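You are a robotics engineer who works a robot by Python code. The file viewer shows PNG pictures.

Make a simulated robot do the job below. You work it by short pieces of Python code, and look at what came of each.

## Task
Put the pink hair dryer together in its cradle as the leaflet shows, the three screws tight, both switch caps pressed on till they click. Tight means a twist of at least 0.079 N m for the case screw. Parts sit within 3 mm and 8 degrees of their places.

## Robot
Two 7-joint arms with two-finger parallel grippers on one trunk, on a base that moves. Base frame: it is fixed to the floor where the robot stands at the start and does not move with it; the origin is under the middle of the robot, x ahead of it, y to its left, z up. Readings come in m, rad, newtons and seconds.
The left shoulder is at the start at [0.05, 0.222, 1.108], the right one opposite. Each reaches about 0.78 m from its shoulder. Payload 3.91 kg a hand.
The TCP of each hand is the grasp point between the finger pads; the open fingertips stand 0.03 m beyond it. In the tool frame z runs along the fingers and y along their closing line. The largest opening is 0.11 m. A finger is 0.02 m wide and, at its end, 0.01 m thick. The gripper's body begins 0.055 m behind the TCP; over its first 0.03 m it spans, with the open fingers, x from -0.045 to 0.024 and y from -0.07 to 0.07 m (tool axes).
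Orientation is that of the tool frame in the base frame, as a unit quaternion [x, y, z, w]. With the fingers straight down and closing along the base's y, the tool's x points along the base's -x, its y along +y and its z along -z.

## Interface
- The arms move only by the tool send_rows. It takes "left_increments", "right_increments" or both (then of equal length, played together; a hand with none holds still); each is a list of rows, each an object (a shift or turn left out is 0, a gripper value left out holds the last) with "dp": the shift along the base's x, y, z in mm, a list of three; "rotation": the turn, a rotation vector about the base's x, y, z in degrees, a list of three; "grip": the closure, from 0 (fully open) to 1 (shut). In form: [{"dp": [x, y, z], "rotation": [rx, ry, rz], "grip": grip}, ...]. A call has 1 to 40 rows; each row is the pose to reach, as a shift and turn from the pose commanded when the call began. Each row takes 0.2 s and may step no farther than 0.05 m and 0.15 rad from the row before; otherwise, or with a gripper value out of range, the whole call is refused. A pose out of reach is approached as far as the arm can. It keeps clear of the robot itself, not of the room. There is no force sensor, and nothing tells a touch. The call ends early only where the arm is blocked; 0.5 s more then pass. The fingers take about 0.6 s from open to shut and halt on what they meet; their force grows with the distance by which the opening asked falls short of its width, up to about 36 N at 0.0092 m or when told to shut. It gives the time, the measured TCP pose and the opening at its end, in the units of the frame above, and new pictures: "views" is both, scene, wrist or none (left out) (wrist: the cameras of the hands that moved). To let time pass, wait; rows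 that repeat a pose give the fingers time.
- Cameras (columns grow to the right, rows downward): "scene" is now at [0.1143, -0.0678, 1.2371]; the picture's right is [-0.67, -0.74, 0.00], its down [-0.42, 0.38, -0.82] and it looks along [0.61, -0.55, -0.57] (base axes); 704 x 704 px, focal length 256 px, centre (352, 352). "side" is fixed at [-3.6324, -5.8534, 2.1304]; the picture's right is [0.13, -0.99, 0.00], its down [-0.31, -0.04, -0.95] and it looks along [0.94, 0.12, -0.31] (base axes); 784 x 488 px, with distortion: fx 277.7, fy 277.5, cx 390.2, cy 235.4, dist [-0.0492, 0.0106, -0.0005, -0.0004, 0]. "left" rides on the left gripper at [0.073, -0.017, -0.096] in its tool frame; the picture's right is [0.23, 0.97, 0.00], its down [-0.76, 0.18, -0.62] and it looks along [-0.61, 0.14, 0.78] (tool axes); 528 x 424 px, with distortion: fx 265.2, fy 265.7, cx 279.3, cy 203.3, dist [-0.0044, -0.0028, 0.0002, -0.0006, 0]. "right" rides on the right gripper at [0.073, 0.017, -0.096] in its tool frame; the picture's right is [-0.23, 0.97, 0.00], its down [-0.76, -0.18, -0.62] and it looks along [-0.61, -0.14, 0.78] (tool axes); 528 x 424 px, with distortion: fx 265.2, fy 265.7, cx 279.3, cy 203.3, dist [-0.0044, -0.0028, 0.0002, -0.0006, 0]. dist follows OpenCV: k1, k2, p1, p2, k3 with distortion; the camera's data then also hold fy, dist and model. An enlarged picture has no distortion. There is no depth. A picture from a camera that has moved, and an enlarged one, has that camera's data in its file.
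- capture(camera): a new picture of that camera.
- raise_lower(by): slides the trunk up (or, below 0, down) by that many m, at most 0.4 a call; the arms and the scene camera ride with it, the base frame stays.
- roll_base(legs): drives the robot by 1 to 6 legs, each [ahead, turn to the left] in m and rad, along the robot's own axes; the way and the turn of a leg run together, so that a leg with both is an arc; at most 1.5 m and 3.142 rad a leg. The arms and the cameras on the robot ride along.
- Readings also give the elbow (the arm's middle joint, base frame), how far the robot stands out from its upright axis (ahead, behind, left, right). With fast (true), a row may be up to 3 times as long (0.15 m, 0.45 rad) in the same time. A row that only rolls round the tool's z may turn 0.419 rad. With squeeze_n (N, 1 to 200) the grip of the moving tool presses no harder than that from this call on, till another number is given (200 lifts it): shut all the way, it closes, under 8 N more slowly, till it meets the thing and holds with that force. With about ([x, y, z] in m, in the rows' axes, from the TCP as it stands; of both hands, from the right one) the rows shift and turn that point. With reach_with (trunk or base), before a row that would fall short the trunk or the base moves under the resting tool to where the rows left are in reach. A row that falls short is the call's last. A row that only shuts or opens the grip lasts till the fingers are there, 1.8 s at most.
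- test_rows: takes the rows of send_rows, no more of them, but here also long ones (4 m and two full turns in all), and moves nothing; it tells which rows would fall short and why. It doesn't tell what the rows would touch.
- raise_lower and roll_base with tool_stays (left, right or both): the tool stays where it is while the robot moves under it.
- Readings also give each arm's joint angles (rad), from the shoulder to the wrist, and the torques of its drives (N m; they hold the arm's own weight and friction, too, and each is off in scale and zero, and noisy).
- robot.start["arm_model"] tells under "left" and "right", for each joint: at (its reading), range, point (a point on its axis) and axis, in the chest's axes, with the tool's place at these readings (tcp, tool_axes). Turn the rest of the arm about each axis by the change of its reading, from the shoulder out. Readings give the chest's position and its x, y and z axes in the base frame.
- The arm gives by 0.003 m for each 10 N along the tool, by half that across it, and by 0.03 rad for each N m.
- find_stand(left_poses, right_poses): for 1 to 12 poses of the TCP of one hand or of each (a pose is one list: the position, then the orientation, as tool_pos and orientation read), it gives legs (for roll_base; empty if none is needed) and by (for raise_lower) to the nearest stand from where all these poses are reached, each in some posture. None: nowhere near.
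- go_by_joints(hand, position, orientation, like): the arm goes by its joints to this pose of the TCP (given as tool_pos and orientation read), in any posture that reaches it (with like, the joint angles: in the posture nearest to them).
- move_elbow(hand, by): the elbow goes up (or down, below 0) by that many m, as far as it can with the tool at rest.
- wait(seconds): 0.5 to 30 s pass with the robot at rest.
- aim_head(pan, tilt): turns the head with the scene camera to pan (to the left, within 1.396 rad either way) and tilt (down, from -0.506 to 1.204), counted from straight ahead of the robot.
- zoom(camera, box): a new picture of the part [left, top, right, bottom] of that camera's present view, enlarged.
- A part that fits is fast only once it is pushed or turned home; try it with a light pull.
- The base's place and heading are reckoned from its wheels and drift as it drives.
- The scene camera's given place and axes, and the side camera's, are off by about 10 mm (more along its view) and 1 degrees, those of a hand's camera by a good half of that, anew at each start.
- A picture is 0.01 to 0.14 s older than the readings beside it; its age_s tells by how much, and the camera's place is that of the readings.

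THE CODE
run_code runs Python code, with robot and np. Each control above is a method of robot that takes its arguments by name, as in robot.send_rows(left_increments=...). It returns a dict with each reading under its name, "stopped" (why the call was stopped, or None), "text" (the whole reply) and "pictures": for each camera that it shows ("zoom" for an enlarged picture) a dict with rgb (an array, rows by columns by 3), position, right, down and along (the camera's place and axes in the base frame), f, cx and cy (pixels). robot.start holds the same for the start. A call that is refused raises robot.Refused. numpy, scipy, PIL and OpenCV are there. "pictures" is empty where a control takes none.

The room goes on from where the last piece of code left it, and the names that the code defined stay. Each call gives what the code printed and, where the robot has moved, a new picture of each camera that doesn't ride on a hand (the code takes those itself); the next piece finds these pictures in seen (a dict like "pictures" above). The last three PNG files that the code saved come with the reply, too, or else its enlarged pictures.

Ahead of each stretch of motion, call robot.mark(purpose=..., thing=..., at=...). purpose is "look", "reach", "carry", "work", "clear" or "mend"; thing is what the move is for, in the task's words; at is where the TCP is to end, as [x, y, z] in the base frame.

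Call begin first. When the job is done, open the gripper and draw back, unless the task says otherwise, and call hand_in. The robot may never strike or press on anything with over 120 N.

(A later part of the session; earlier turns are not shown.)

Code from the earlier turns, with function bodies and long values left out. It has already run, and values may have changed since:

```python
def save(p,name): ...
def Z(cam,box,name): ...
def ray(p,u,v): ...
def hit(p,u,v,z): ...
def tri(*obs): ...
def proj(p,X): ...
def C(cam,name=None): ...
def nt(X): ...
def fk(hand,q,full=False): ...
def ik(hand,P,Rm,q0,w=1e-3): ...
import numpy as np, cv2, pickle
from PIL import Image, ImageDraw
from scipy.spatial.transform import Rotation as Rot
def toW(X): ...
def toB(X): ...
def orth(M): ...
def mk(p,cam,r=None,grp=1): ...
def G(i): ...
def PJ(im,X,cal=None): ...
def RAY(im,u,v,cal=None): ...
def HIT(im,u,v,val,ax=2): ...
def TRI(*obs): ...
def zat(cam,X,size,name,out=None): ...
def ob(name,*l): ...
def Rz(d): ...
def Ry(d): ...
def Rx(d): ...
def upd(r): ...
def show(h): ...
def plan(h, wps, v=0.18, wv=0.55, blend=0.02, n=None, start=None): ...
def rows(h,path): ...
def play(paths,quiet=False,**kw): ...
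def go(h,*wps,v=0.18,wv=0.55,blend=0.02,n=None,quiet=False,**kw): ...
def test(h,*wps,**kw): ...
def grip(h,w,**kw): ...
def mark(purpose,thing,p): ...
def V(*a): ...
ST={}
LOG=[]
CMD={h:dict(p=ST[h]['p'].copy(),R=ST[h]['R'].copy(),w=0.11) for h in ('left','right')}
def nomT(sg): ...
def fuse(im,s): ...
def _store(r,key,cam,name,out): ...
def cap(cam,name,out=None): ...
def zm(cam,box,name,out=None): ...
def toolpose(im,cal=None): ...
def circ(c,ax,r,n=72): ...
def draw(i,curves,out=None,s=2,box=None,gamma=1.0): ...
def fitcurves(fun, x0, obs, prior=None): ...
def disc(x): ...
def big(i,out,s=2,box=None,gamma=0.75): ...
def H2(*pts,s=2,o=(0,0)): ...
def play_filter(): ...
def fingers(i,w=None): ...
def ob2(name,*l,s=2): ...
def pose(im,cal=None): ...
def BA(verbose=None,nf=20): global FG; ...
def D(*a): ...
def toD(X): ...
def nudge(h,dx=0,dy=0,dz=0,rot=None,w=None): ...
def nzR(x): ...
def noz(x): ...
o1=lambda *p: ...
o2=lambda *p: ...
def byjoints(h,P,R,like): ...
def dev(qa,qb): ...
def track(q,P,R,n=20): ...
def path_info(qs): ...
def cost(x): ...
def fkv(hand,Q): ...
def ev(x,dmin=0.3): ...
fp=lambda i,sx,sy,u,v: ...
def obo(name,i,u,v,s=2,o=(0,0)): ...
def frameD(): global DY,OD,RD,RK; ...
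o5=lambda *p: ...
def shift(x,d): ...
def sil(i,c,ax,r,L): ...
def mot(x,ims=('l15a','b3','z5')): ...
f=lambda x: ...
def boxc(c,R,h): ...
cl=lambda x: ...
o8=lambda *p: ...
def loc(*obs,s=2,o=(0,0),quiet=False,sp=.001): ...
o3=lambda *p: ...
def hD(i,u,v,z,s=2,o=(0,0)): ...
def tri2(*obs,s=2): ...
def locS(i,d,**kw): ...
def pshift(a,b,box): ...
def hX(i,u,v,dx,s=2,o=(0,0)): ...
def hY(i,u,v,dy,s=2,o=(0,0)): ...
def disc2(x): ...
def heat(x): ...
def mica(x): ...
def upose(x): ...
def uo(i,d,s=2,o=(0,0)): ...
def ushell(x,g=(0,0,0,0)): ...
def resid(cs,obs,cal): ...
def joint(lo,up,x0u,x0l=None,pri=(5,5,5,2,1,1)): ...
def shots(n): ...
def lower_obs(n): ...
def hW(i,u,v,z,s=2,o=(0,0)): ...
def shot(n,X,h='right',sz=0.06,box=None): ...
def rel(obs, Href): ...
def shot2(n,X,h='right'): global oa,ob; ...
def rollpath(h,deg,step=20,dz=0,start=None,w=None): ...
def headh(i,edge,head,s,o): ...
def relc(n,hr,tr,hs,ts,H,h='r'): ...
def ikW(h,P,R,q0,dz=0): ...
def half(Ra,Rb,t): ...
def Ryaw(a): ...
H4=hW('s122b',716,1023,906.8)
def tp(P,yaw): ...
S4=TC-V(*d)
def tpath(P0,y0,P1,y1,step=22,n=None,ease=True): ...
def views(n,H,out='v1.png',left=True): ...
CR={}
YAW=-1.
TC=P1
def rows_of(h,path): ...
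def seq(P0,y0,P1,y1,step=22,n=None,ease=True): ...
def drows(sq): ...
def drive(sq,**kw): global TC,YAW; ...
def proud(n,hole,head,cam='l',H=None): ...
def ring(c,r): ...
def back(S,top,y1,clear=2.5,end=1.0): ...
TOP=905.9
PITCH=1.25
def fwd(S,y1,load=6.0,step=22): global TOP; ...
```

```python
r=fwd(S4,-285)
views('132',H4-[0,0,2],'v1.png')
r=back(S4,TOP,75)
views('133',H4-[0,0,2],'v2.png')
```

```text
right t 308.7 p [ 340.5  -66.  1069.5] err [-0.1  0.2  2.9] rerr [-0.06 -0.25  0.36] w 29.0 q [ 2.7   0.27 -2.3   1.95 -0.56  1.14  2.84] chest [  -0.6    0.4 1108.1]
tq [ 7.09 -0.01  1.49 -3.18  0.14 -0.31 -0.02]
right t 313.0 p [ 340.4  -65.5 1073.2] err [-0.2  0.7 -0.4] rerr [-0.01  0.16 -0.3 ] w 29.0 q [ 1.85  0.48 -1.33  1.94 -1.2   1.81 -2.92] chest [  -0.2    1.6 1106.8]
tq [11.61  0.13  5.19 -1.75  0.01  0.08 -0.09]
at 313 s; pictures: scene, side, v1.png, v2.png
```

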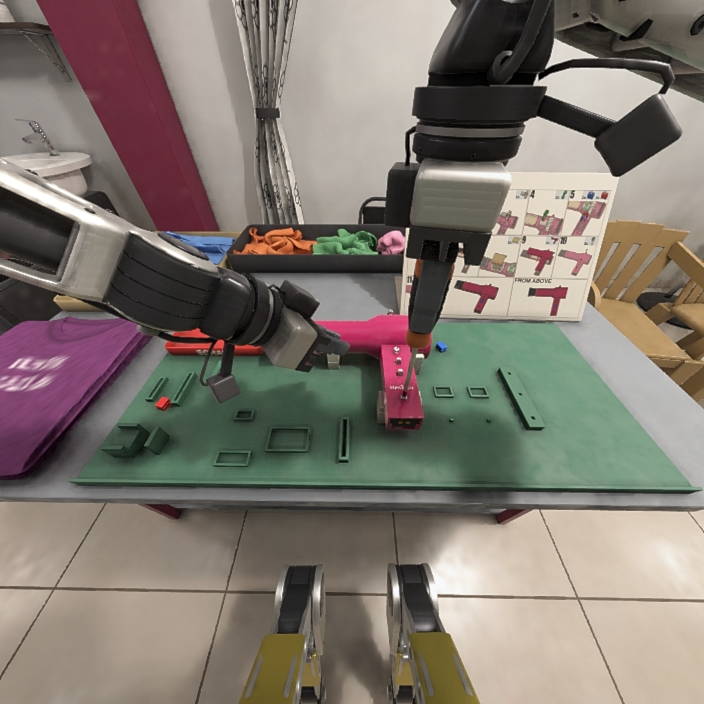

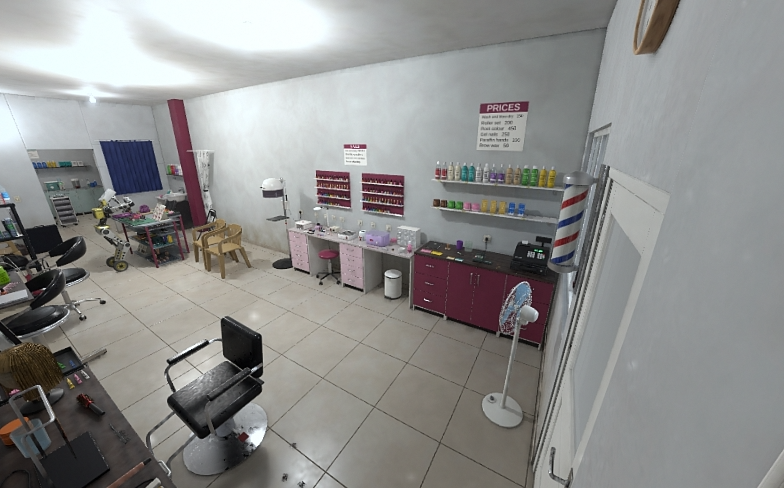

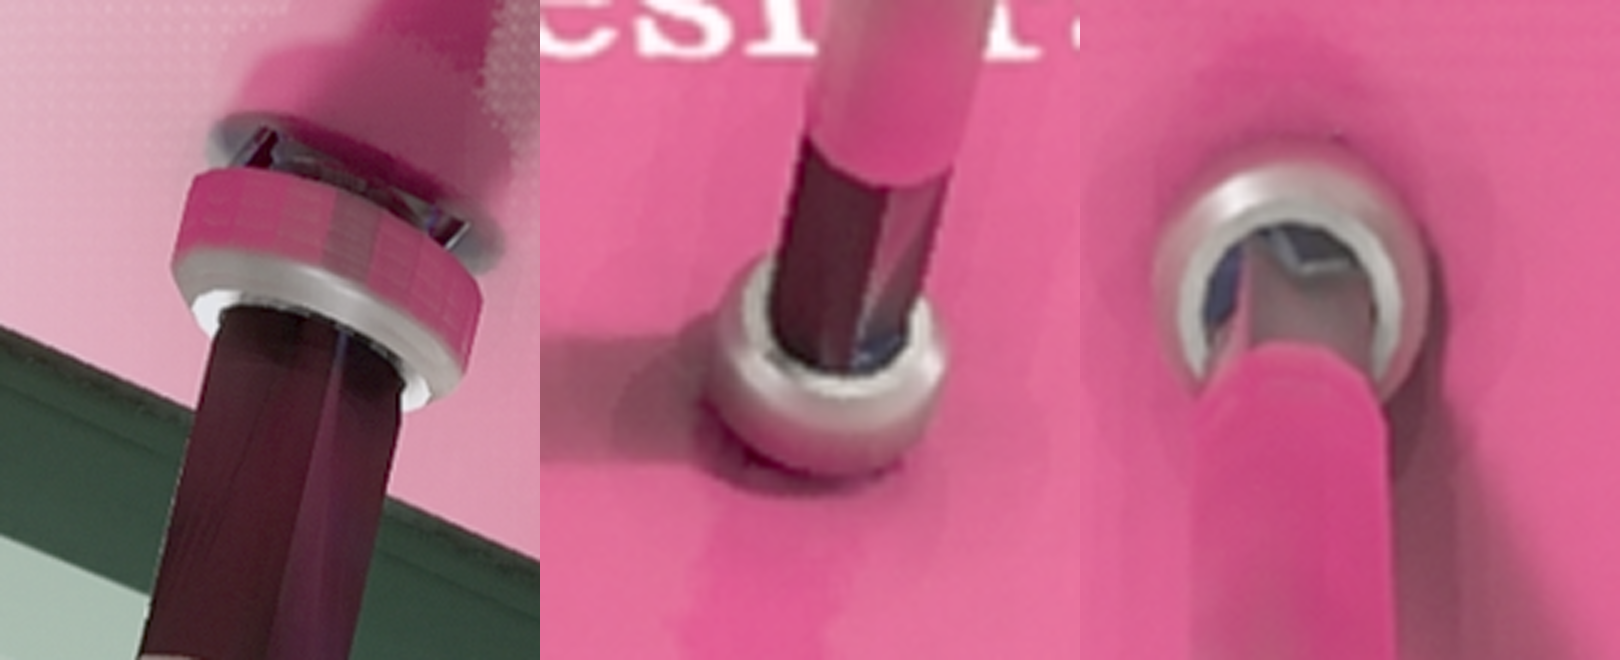

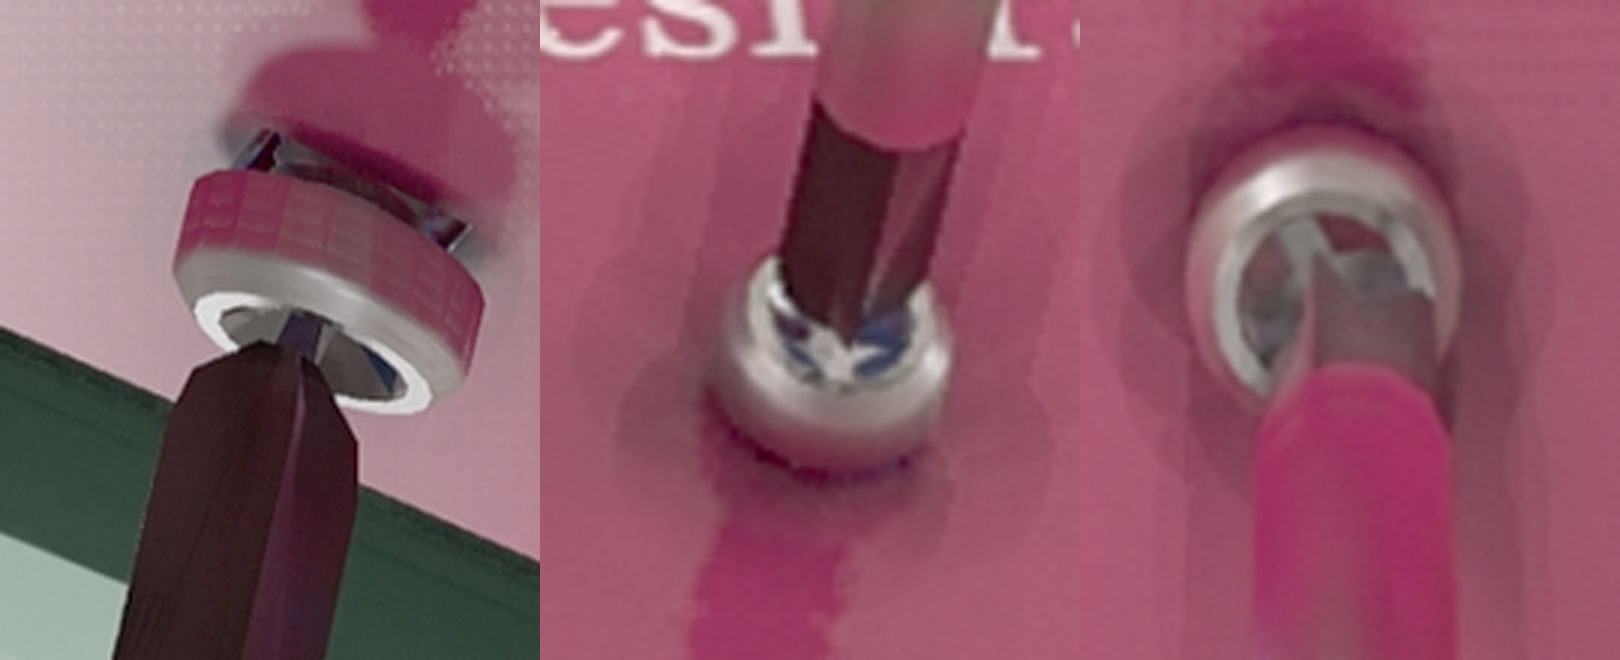

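```python
proud('133',(348,201),(313,352))
S4=S4+V(0.6,0,0)
r=fwd(S4,-285)
views('134',H4-[0,0,2],'v1.png')
tqs=[robot.capture(camera='left').get('right_joint torques') for _ in range(4)]; print(tqs)
```

```text
hole [340.6 -70.1 897.4] top above surface 5.79 side [0.04 0.01]
right t 317.8 p [ 340.8  -65.6 1068.8] err [-0.4  0.5  3.4] rerr [0.06 0.25 0.36] w 28.7 q [ 2.7   0.26 -2.31  1.94 -0.55  1.14  2.82] chest [  -0.1    1.3 1107.2]
tq [ 7.2  -0.05  1.53 -2.96  0.01 -0.44  0.  ]
[None, None, None, None]
at 318 s; pictures: scene, side, v1.png
```

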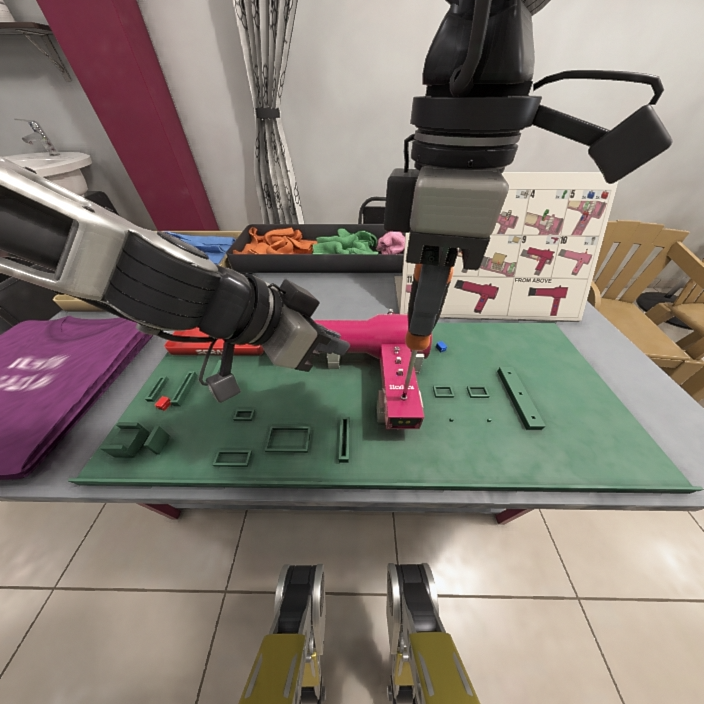

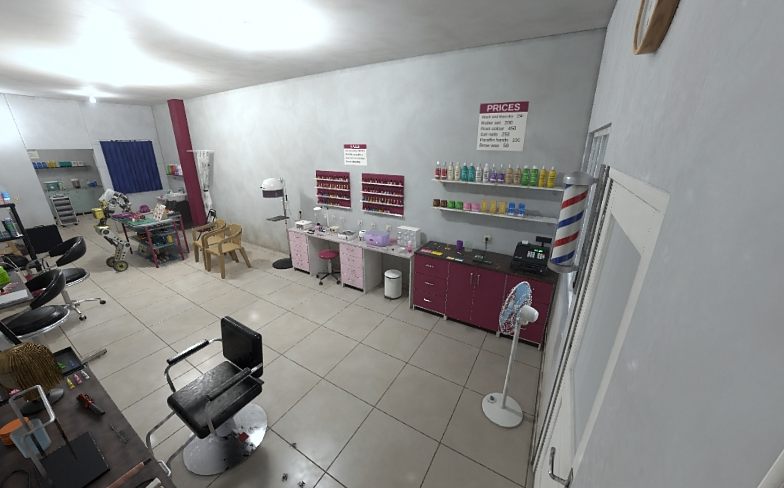

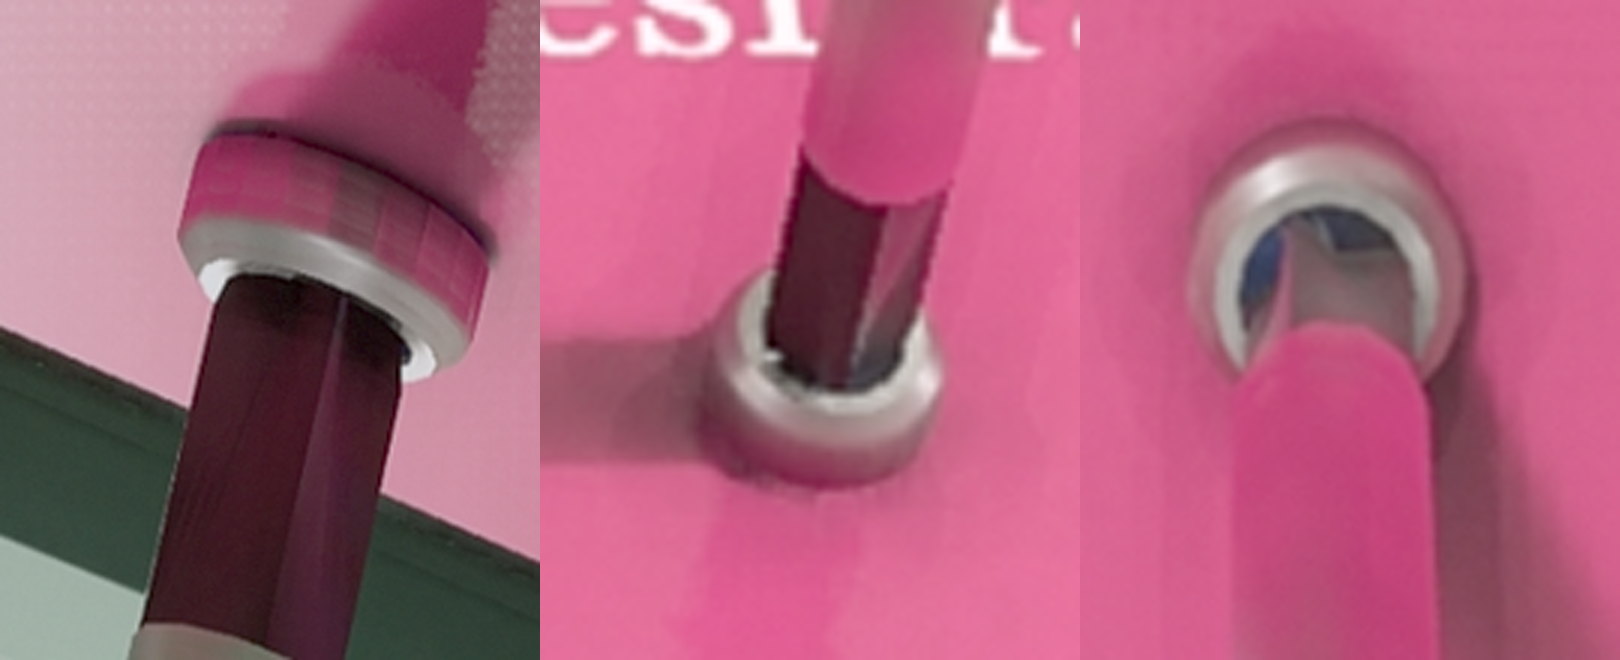

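```python
def intool(n,u,v,z=166.0):
    s,o=CR['r'+n]; pR,RR=toolpose('r'+n); uu,vv=H2((u-1080,v),s=s,o=o)[0]; o_,d_=RAY('r'+n,uu,vv); ot=RR.T@(o_-pR); dt=RR.T@d_
    return ((ot+dt*(z/1e3-ot[2])/dt[2])*1e3).round(2)
for n,u,v,uc,vc in [('127',1312,350,1313,383),('128',1308,298,1310,331),('130',1300,333,1305,367),('132',1289,312,1292,343),('134',1329,290,1333,322)]:
    print(n,intool(n,u,v),intool(n,uc,vc,157))
proud('134',(348,201),(318,319))
r_=robot.capture(camera='right'); print(r_.keys())
cap('right','R134'); a=draw('R124',[],None,s=3,box=[200,80,380,290],gamma=.7); b=draw('R134',[],None,s=3,box=[200,80,380,290],gamma=.7)
Image.fromarray(np.hstack([a,b])).save('v1.png')
zat('scene',CMD['right']['p']+V(0,0,-10),0.13,'s134h'); big('s134h','v2.png',s=2)
```

```text
127 [  0.3    0.53 166.  ] [  1.97   0.87 157.  ]
128 [  0.91   0.87 166.  ] [  2.56   1.23 157.  ]
130 [  1.43   0.93 166.  ] [  3.01   1.37 157.  ]
132 [  1.34   0.7  166.  ] [  3.03   1.11 157.  ]
134 [  1.13   0.46 166.  ] [  2.79   0.9  157.  ]
hole [340.6 -70.1 897.4] top above surface 4.57 side [-0.05 -0.01]
dict_keys(['stopped', 'text', 'taken', 'pictures'])
at 318 s; pictures: v1.png, v2.png
```

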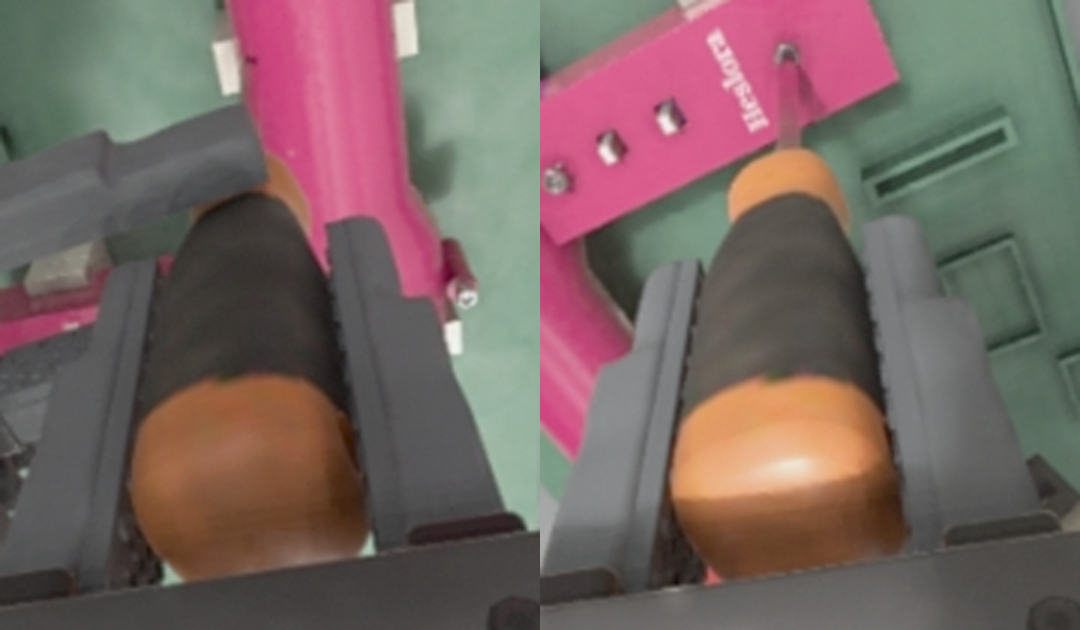

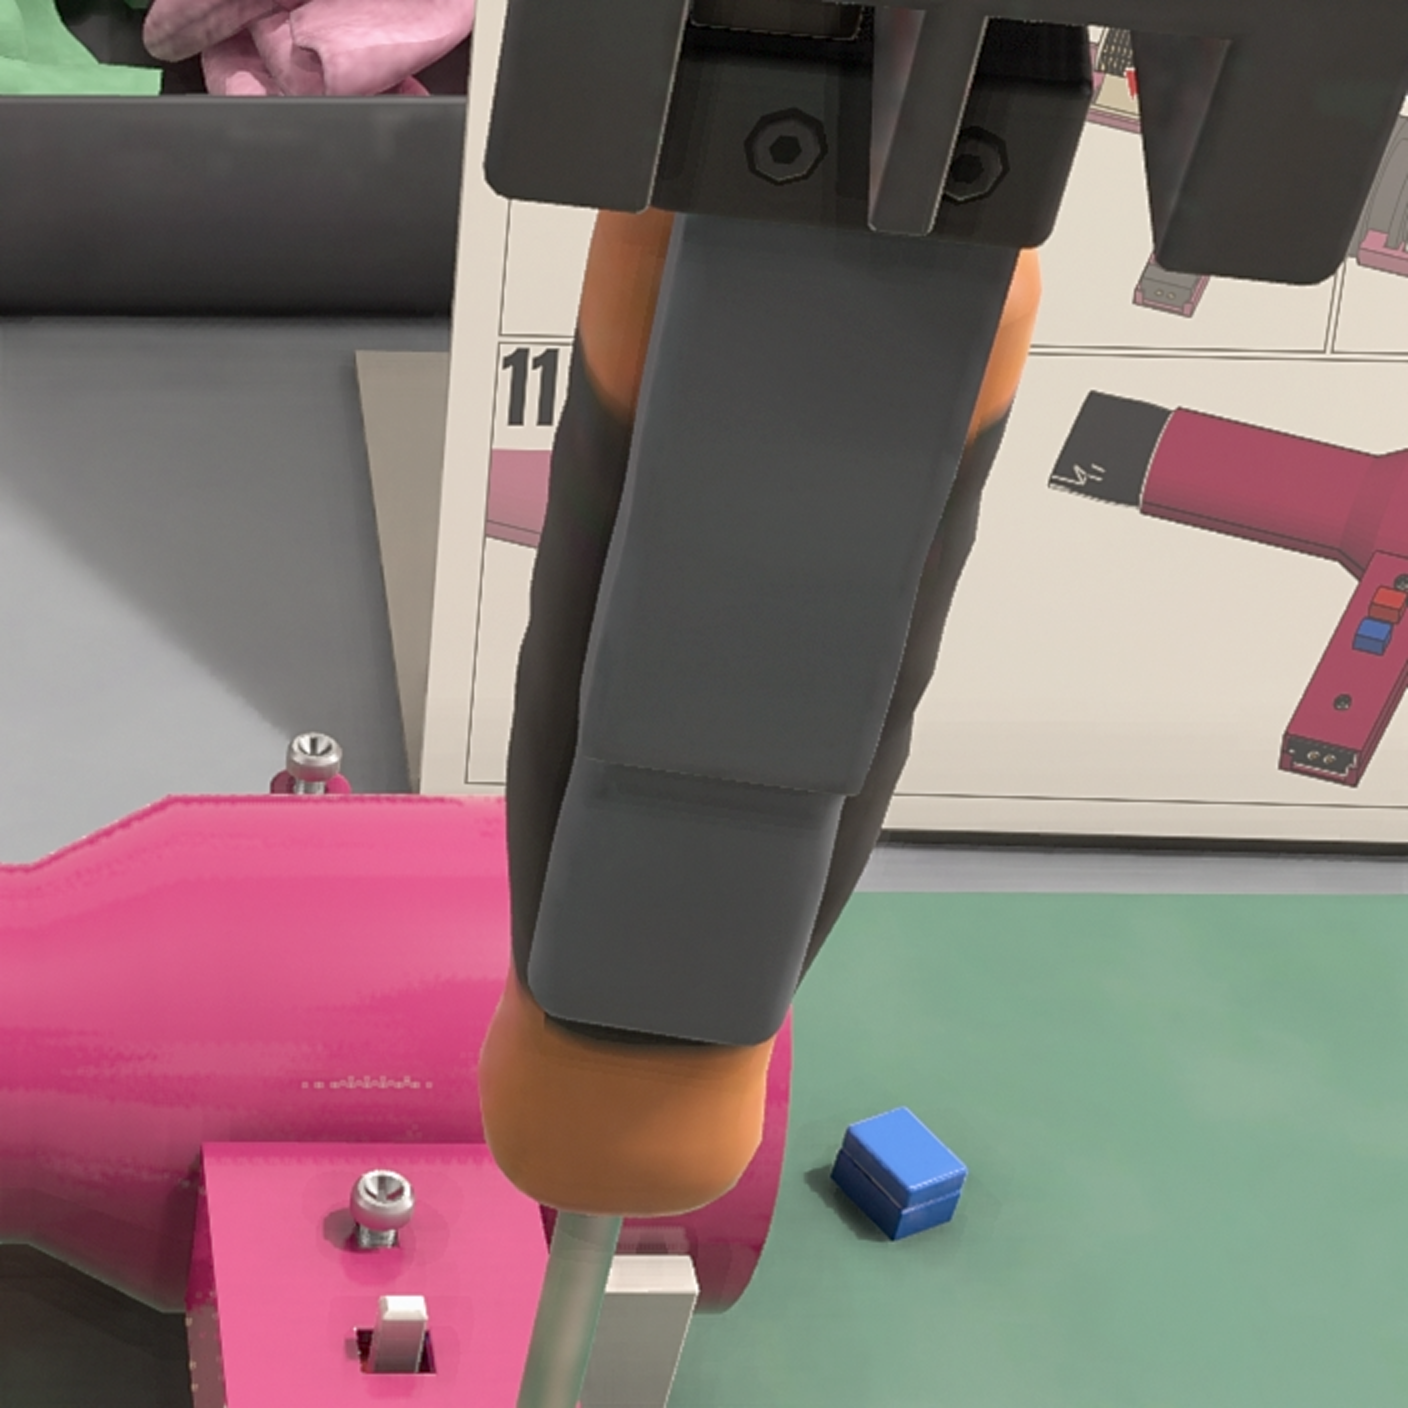

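```python
TIP=V(1.1,0.6,169); TC=CMD['right']['p']+CMD['right']['R']@TIP; S4=S4+V(-0.2,0,0)
r=back(S4,TOP,75)
views('135',H4-[0,0,4],'v1.png')
```

```text
right t 322.4 p [ 341.7  -66.2 1071.7] err [ 0.7 -0.7 -0.7] rerr [ 0.01 -0.16  0.05] w 28.7 q [ 1.8   0.48 -1.29  1.94 -1.23  1.85 -2.91] chest [   1.     0.4 1108.6]
tq [12.16 -0.6   5.06 -2.02  0.16  0.1  -0.03]
at 322 s; pictures: scene, side, v1.png
```

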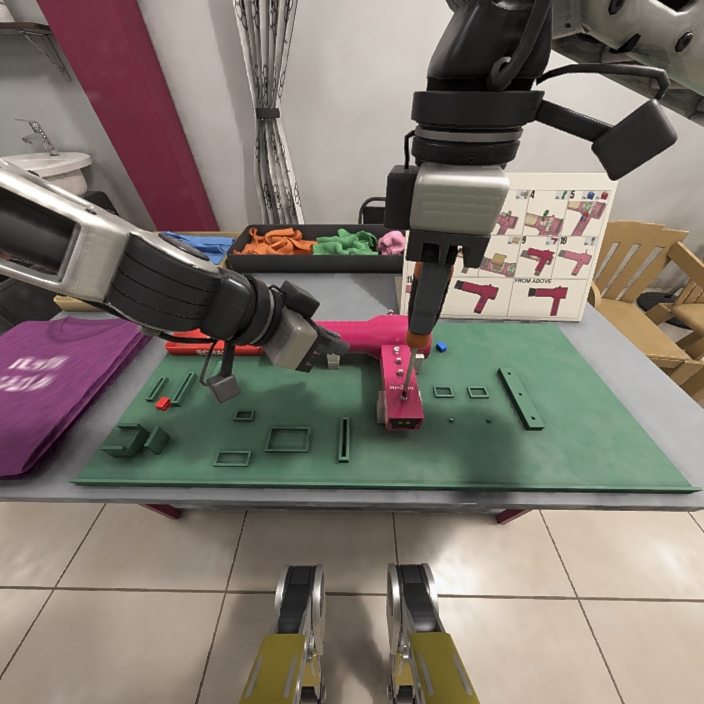

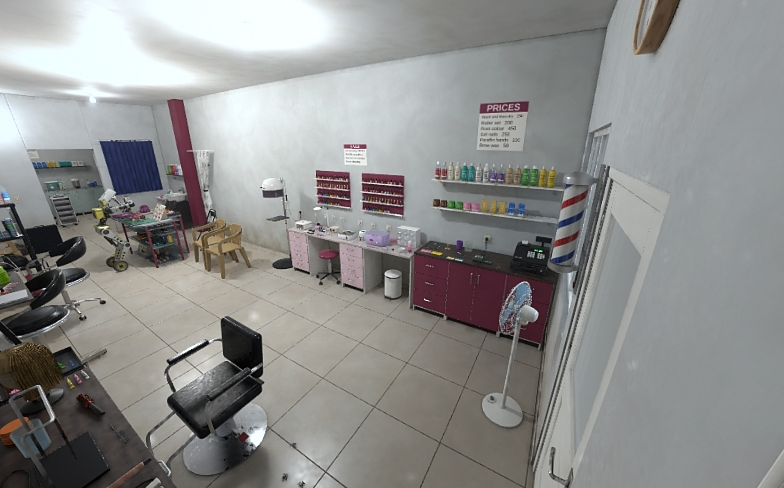

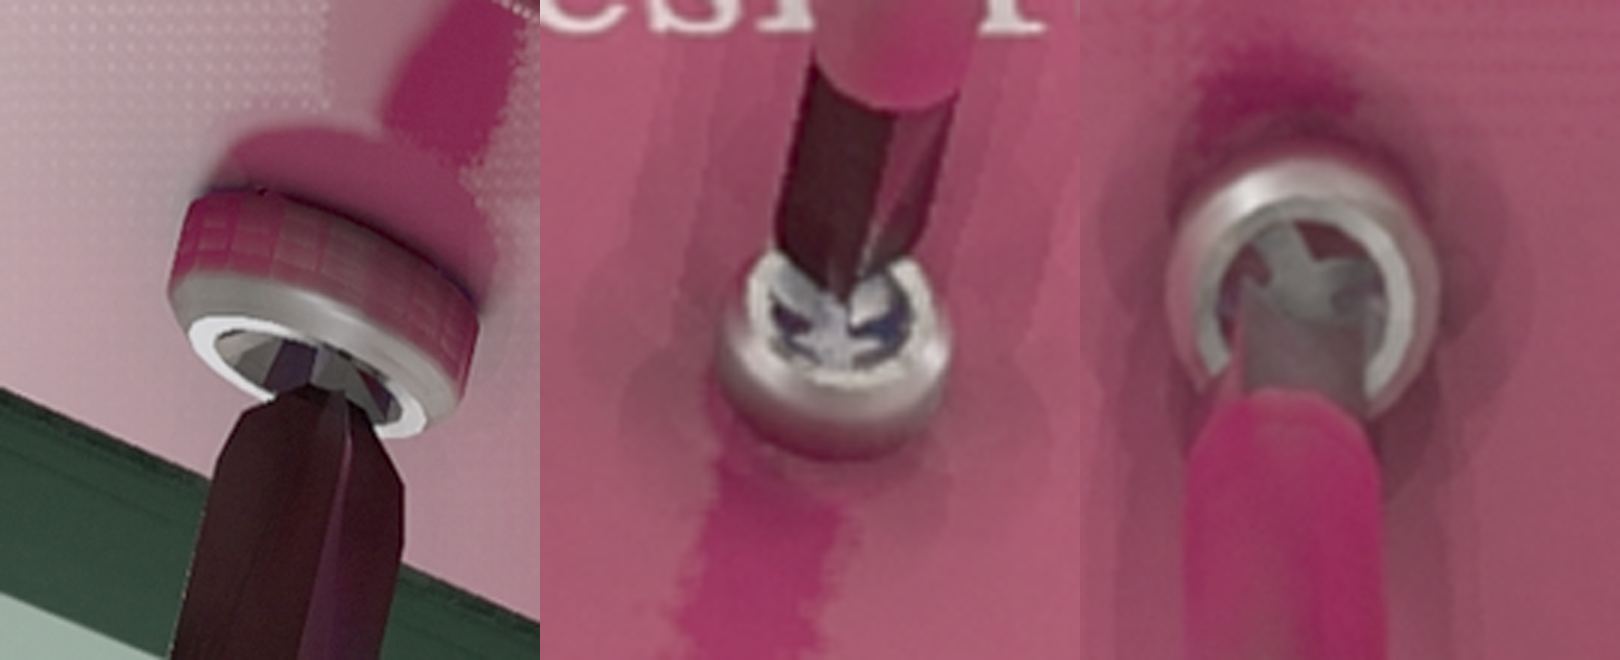

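```python
S4=S4+V(-0.3,0,0)
r=fwd(S4,-25,load=7.5,step=20)
def step(dy,n=1):
    r=robot.send_rows(right_increments=drows(seq(TC,YAW,TC,YAW-dy,n=n,ease=False))) ; return r
def tstep(dy,n=1):
    global TC,YAW
    r=step(dy,n); upd(r); LOG.append(r['text']); YAW-=dy; CMD['right']=tp(TC,YAW)
    e=np.degrees(Rot.from_matrix(ST['right']['R']@CMD['right']['R'].T).as_rotvec())
    print('yaw',YAW,'tq7',ST['right']['tq'][6],'rerr',e.round(2),'zerr',round((ST['right']['p'][2]-CMD['right']['p'][2])*1e3,1),'w',round(ST['right']['w']*1e3,1),r['stopped']); return ST['right']['tq'][6]
t=ST['right']['tq'][6]
for k in range(8):
    if t>0.05: break
    t=tstep(15)
views('136',H4-[0,0,4],'v1.png')
```

```text
right t 324.9 p [ 339.6  -67.3 1068. ] err [-1.   0.1  4.5] rerr [-0.12 -0.23  0.46] w 28.7 q [ 1.98  0.51 -1.49  1.95 -1.14  1.69 -1.23] chest [  -0.6    0.6 1107.7]
tq [ 7.68 -1.25  2.05 -1.57  0.23 -0.28  0.16]
at 325 s; pictures: scene, side, v1.png
```

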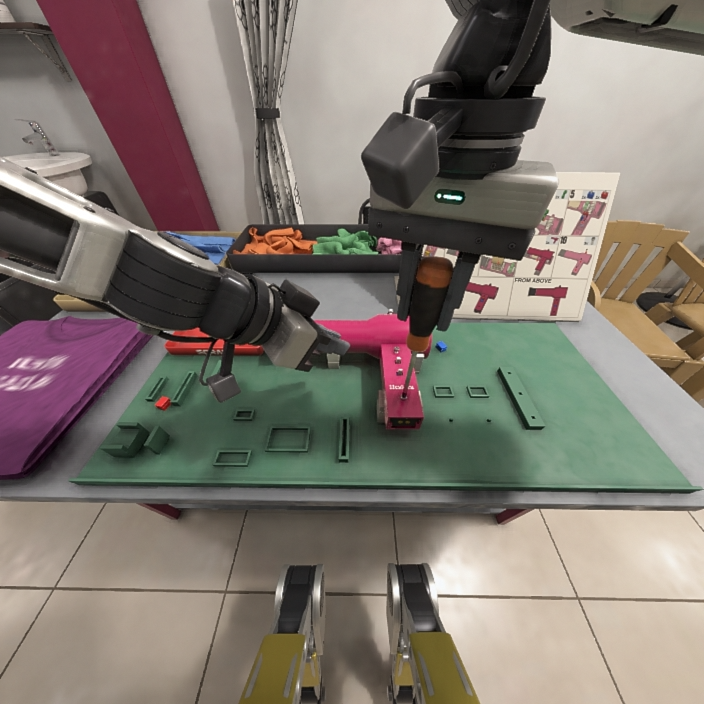

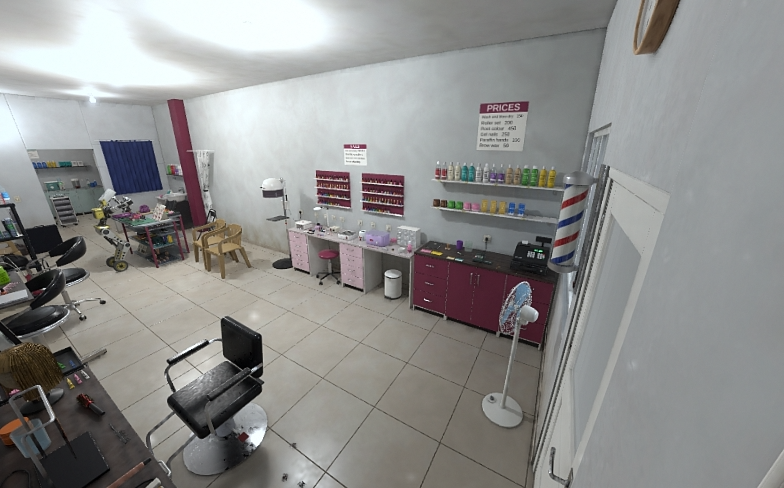

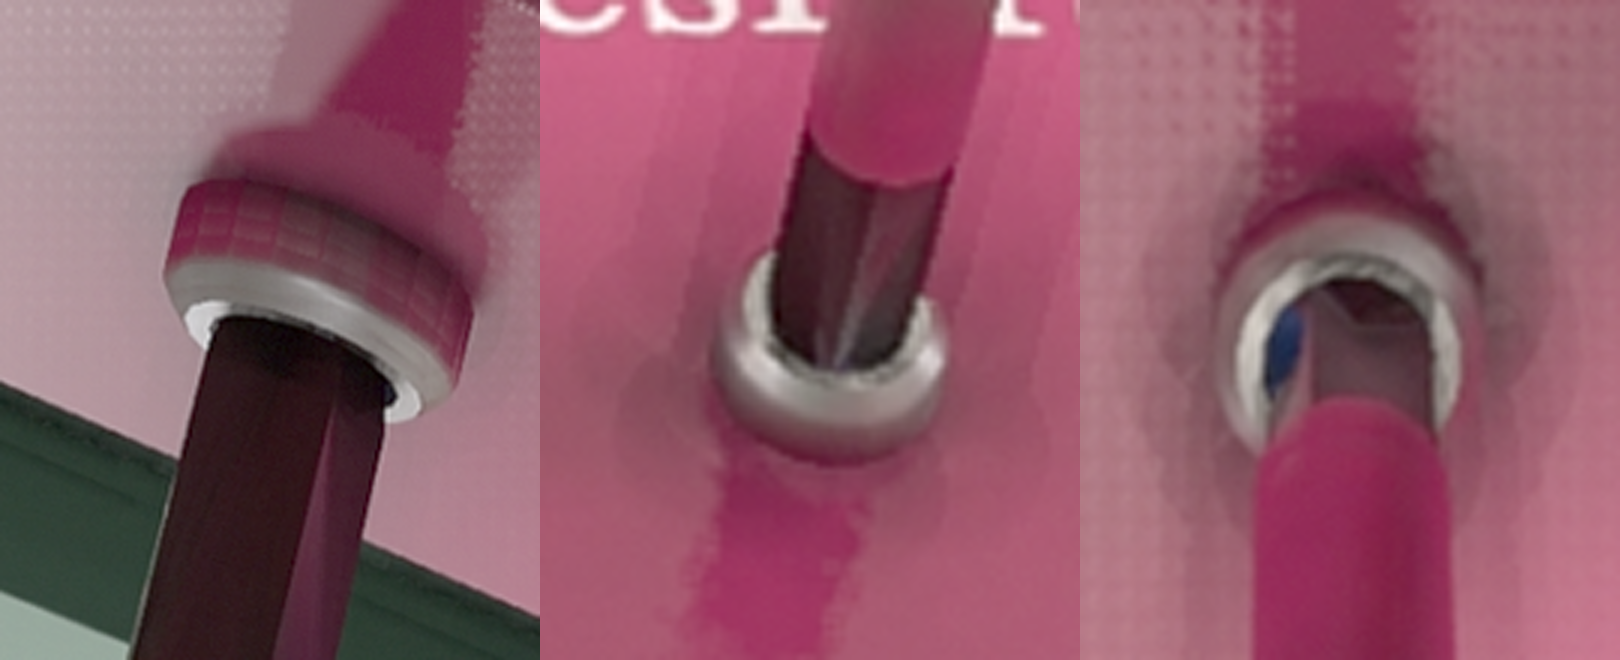

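```python
def hold():
    r=robot.wait(seconds=0.5); upd(r); LOG.append(r['text']); print('tq7',ST['right']['tq'][6],'q7',ST['right']['q'][6]); return ST['right']['tq'][6]
hold()
zm('scene',[340,305,465,430],'s136b'); big('s136b','v1.png',s=2)
big('r136','v2.png',s=12,box=[CR['r136'][1][0]+15,CR['r136'][1][1]+25,CR['r136'][1][0]+95,CR['r136'][1][1]+105],gamma=.5)
big('r134','v3.png',s=12,box=[CR['r134'][1][0]+10,CR['r134'][1][1]+12,CR['r134'][1][0]+90,CR['r134'][1][1]+92],gamma=.5)
```

```text
tq7 0.1 q7 -1.227
at 325 s; pictures: scene, side, v1.png, v2.png, v3.png
```

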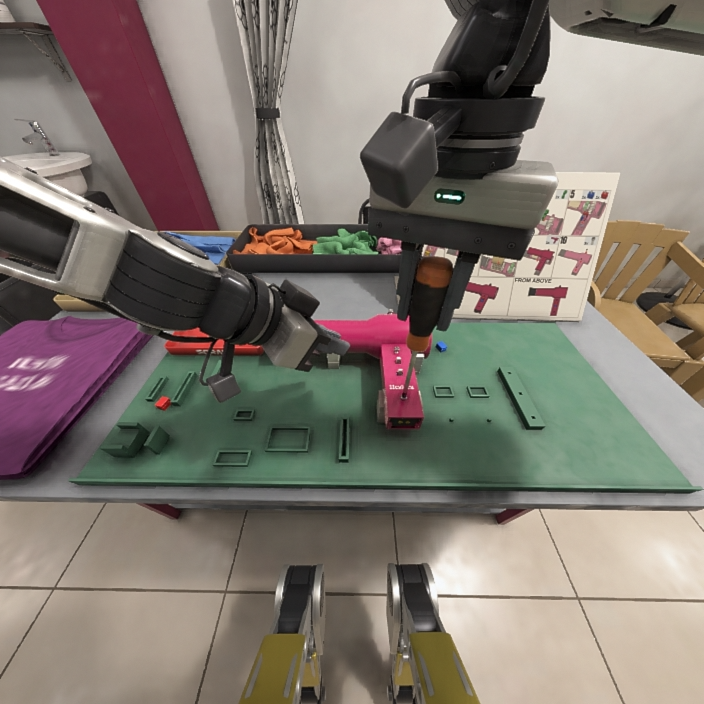

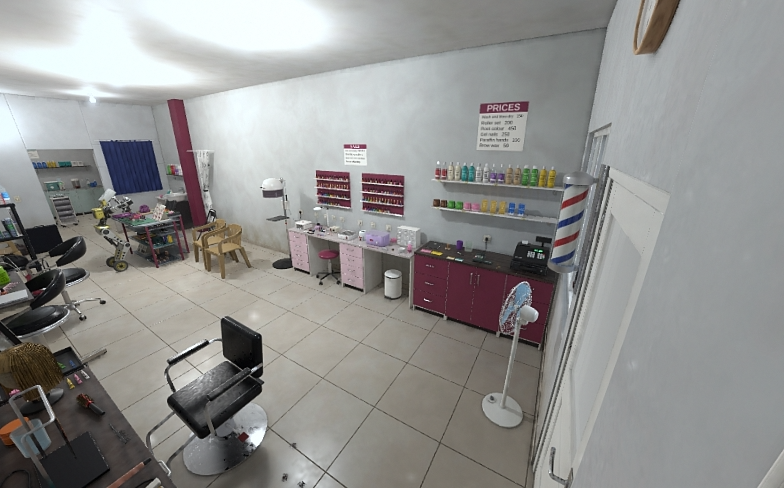

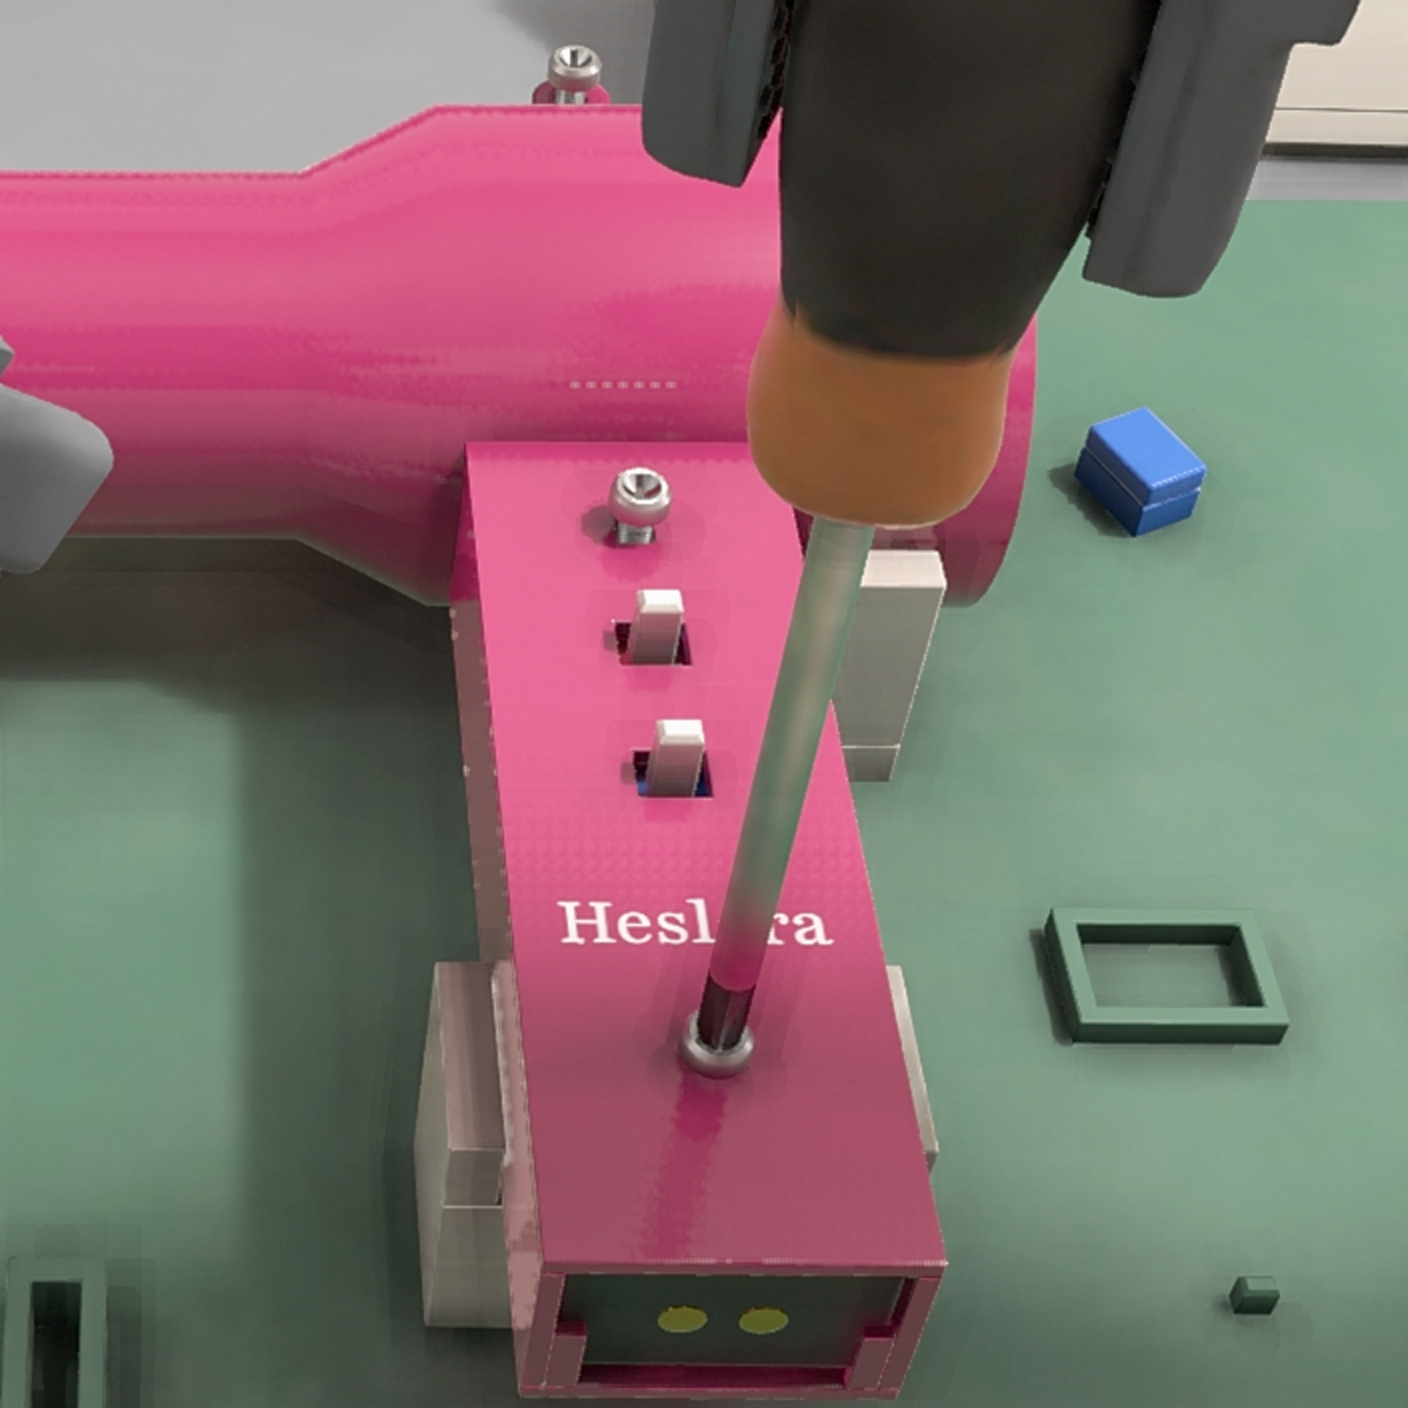

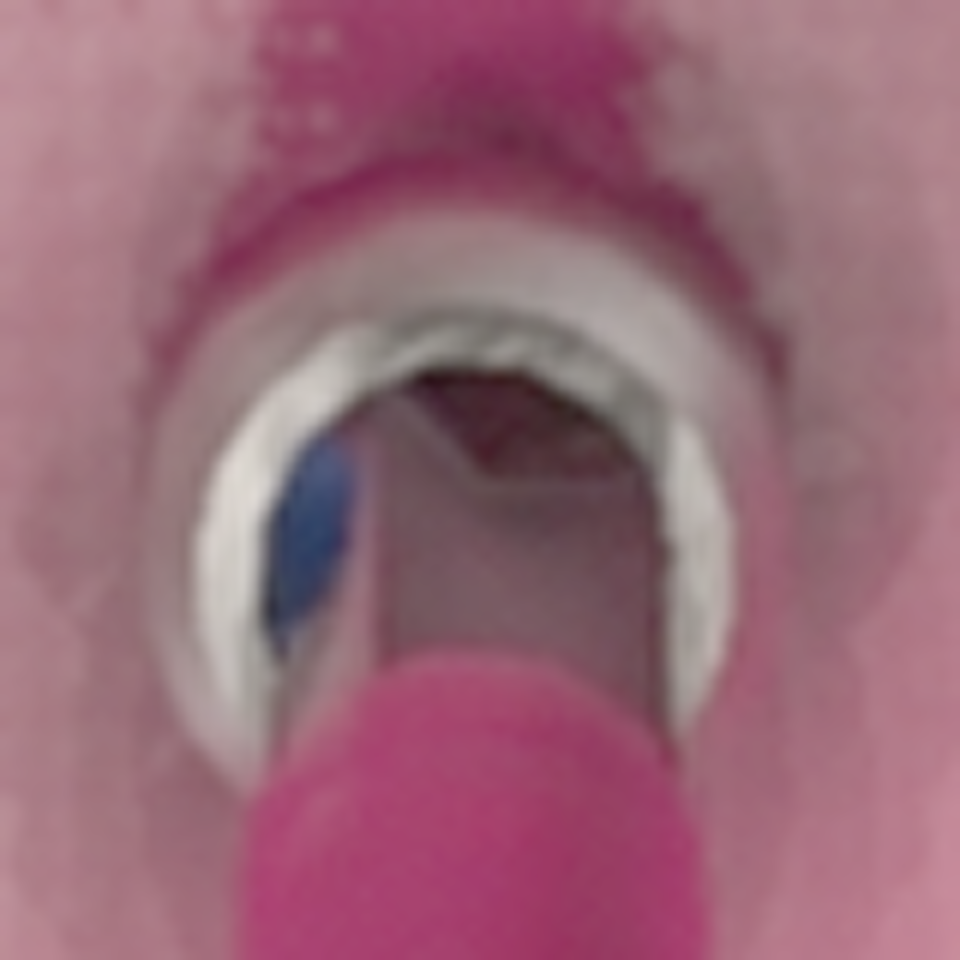

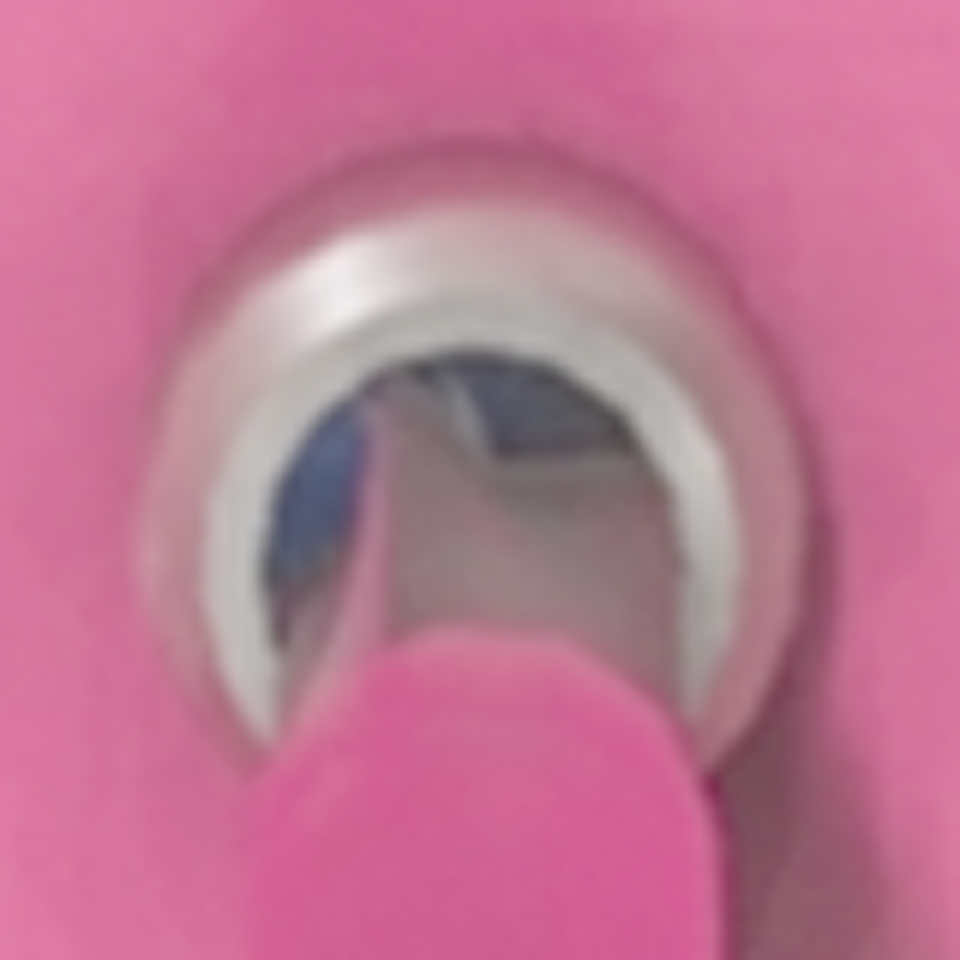

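```python
tstep(5); hold()
views('137',H4-[0,0,4],'v1.png')
big('r137','v2.png',s=12,box=[CR['r137'][1][0]+15,CR['r137'][1][1]+25,CR['r137'][1][0]+95,CR['r137'][1][1]+105],gamma=.5)
```

```text
yaw -30.0 tq7 0.19 rerr [-0.36 -0.21  0.28] zerr 4.5 w 28.7 None
tq7 0.15 q7 -1.138
at 326 s; pictures: scene, side, v1.png, v2.png
```

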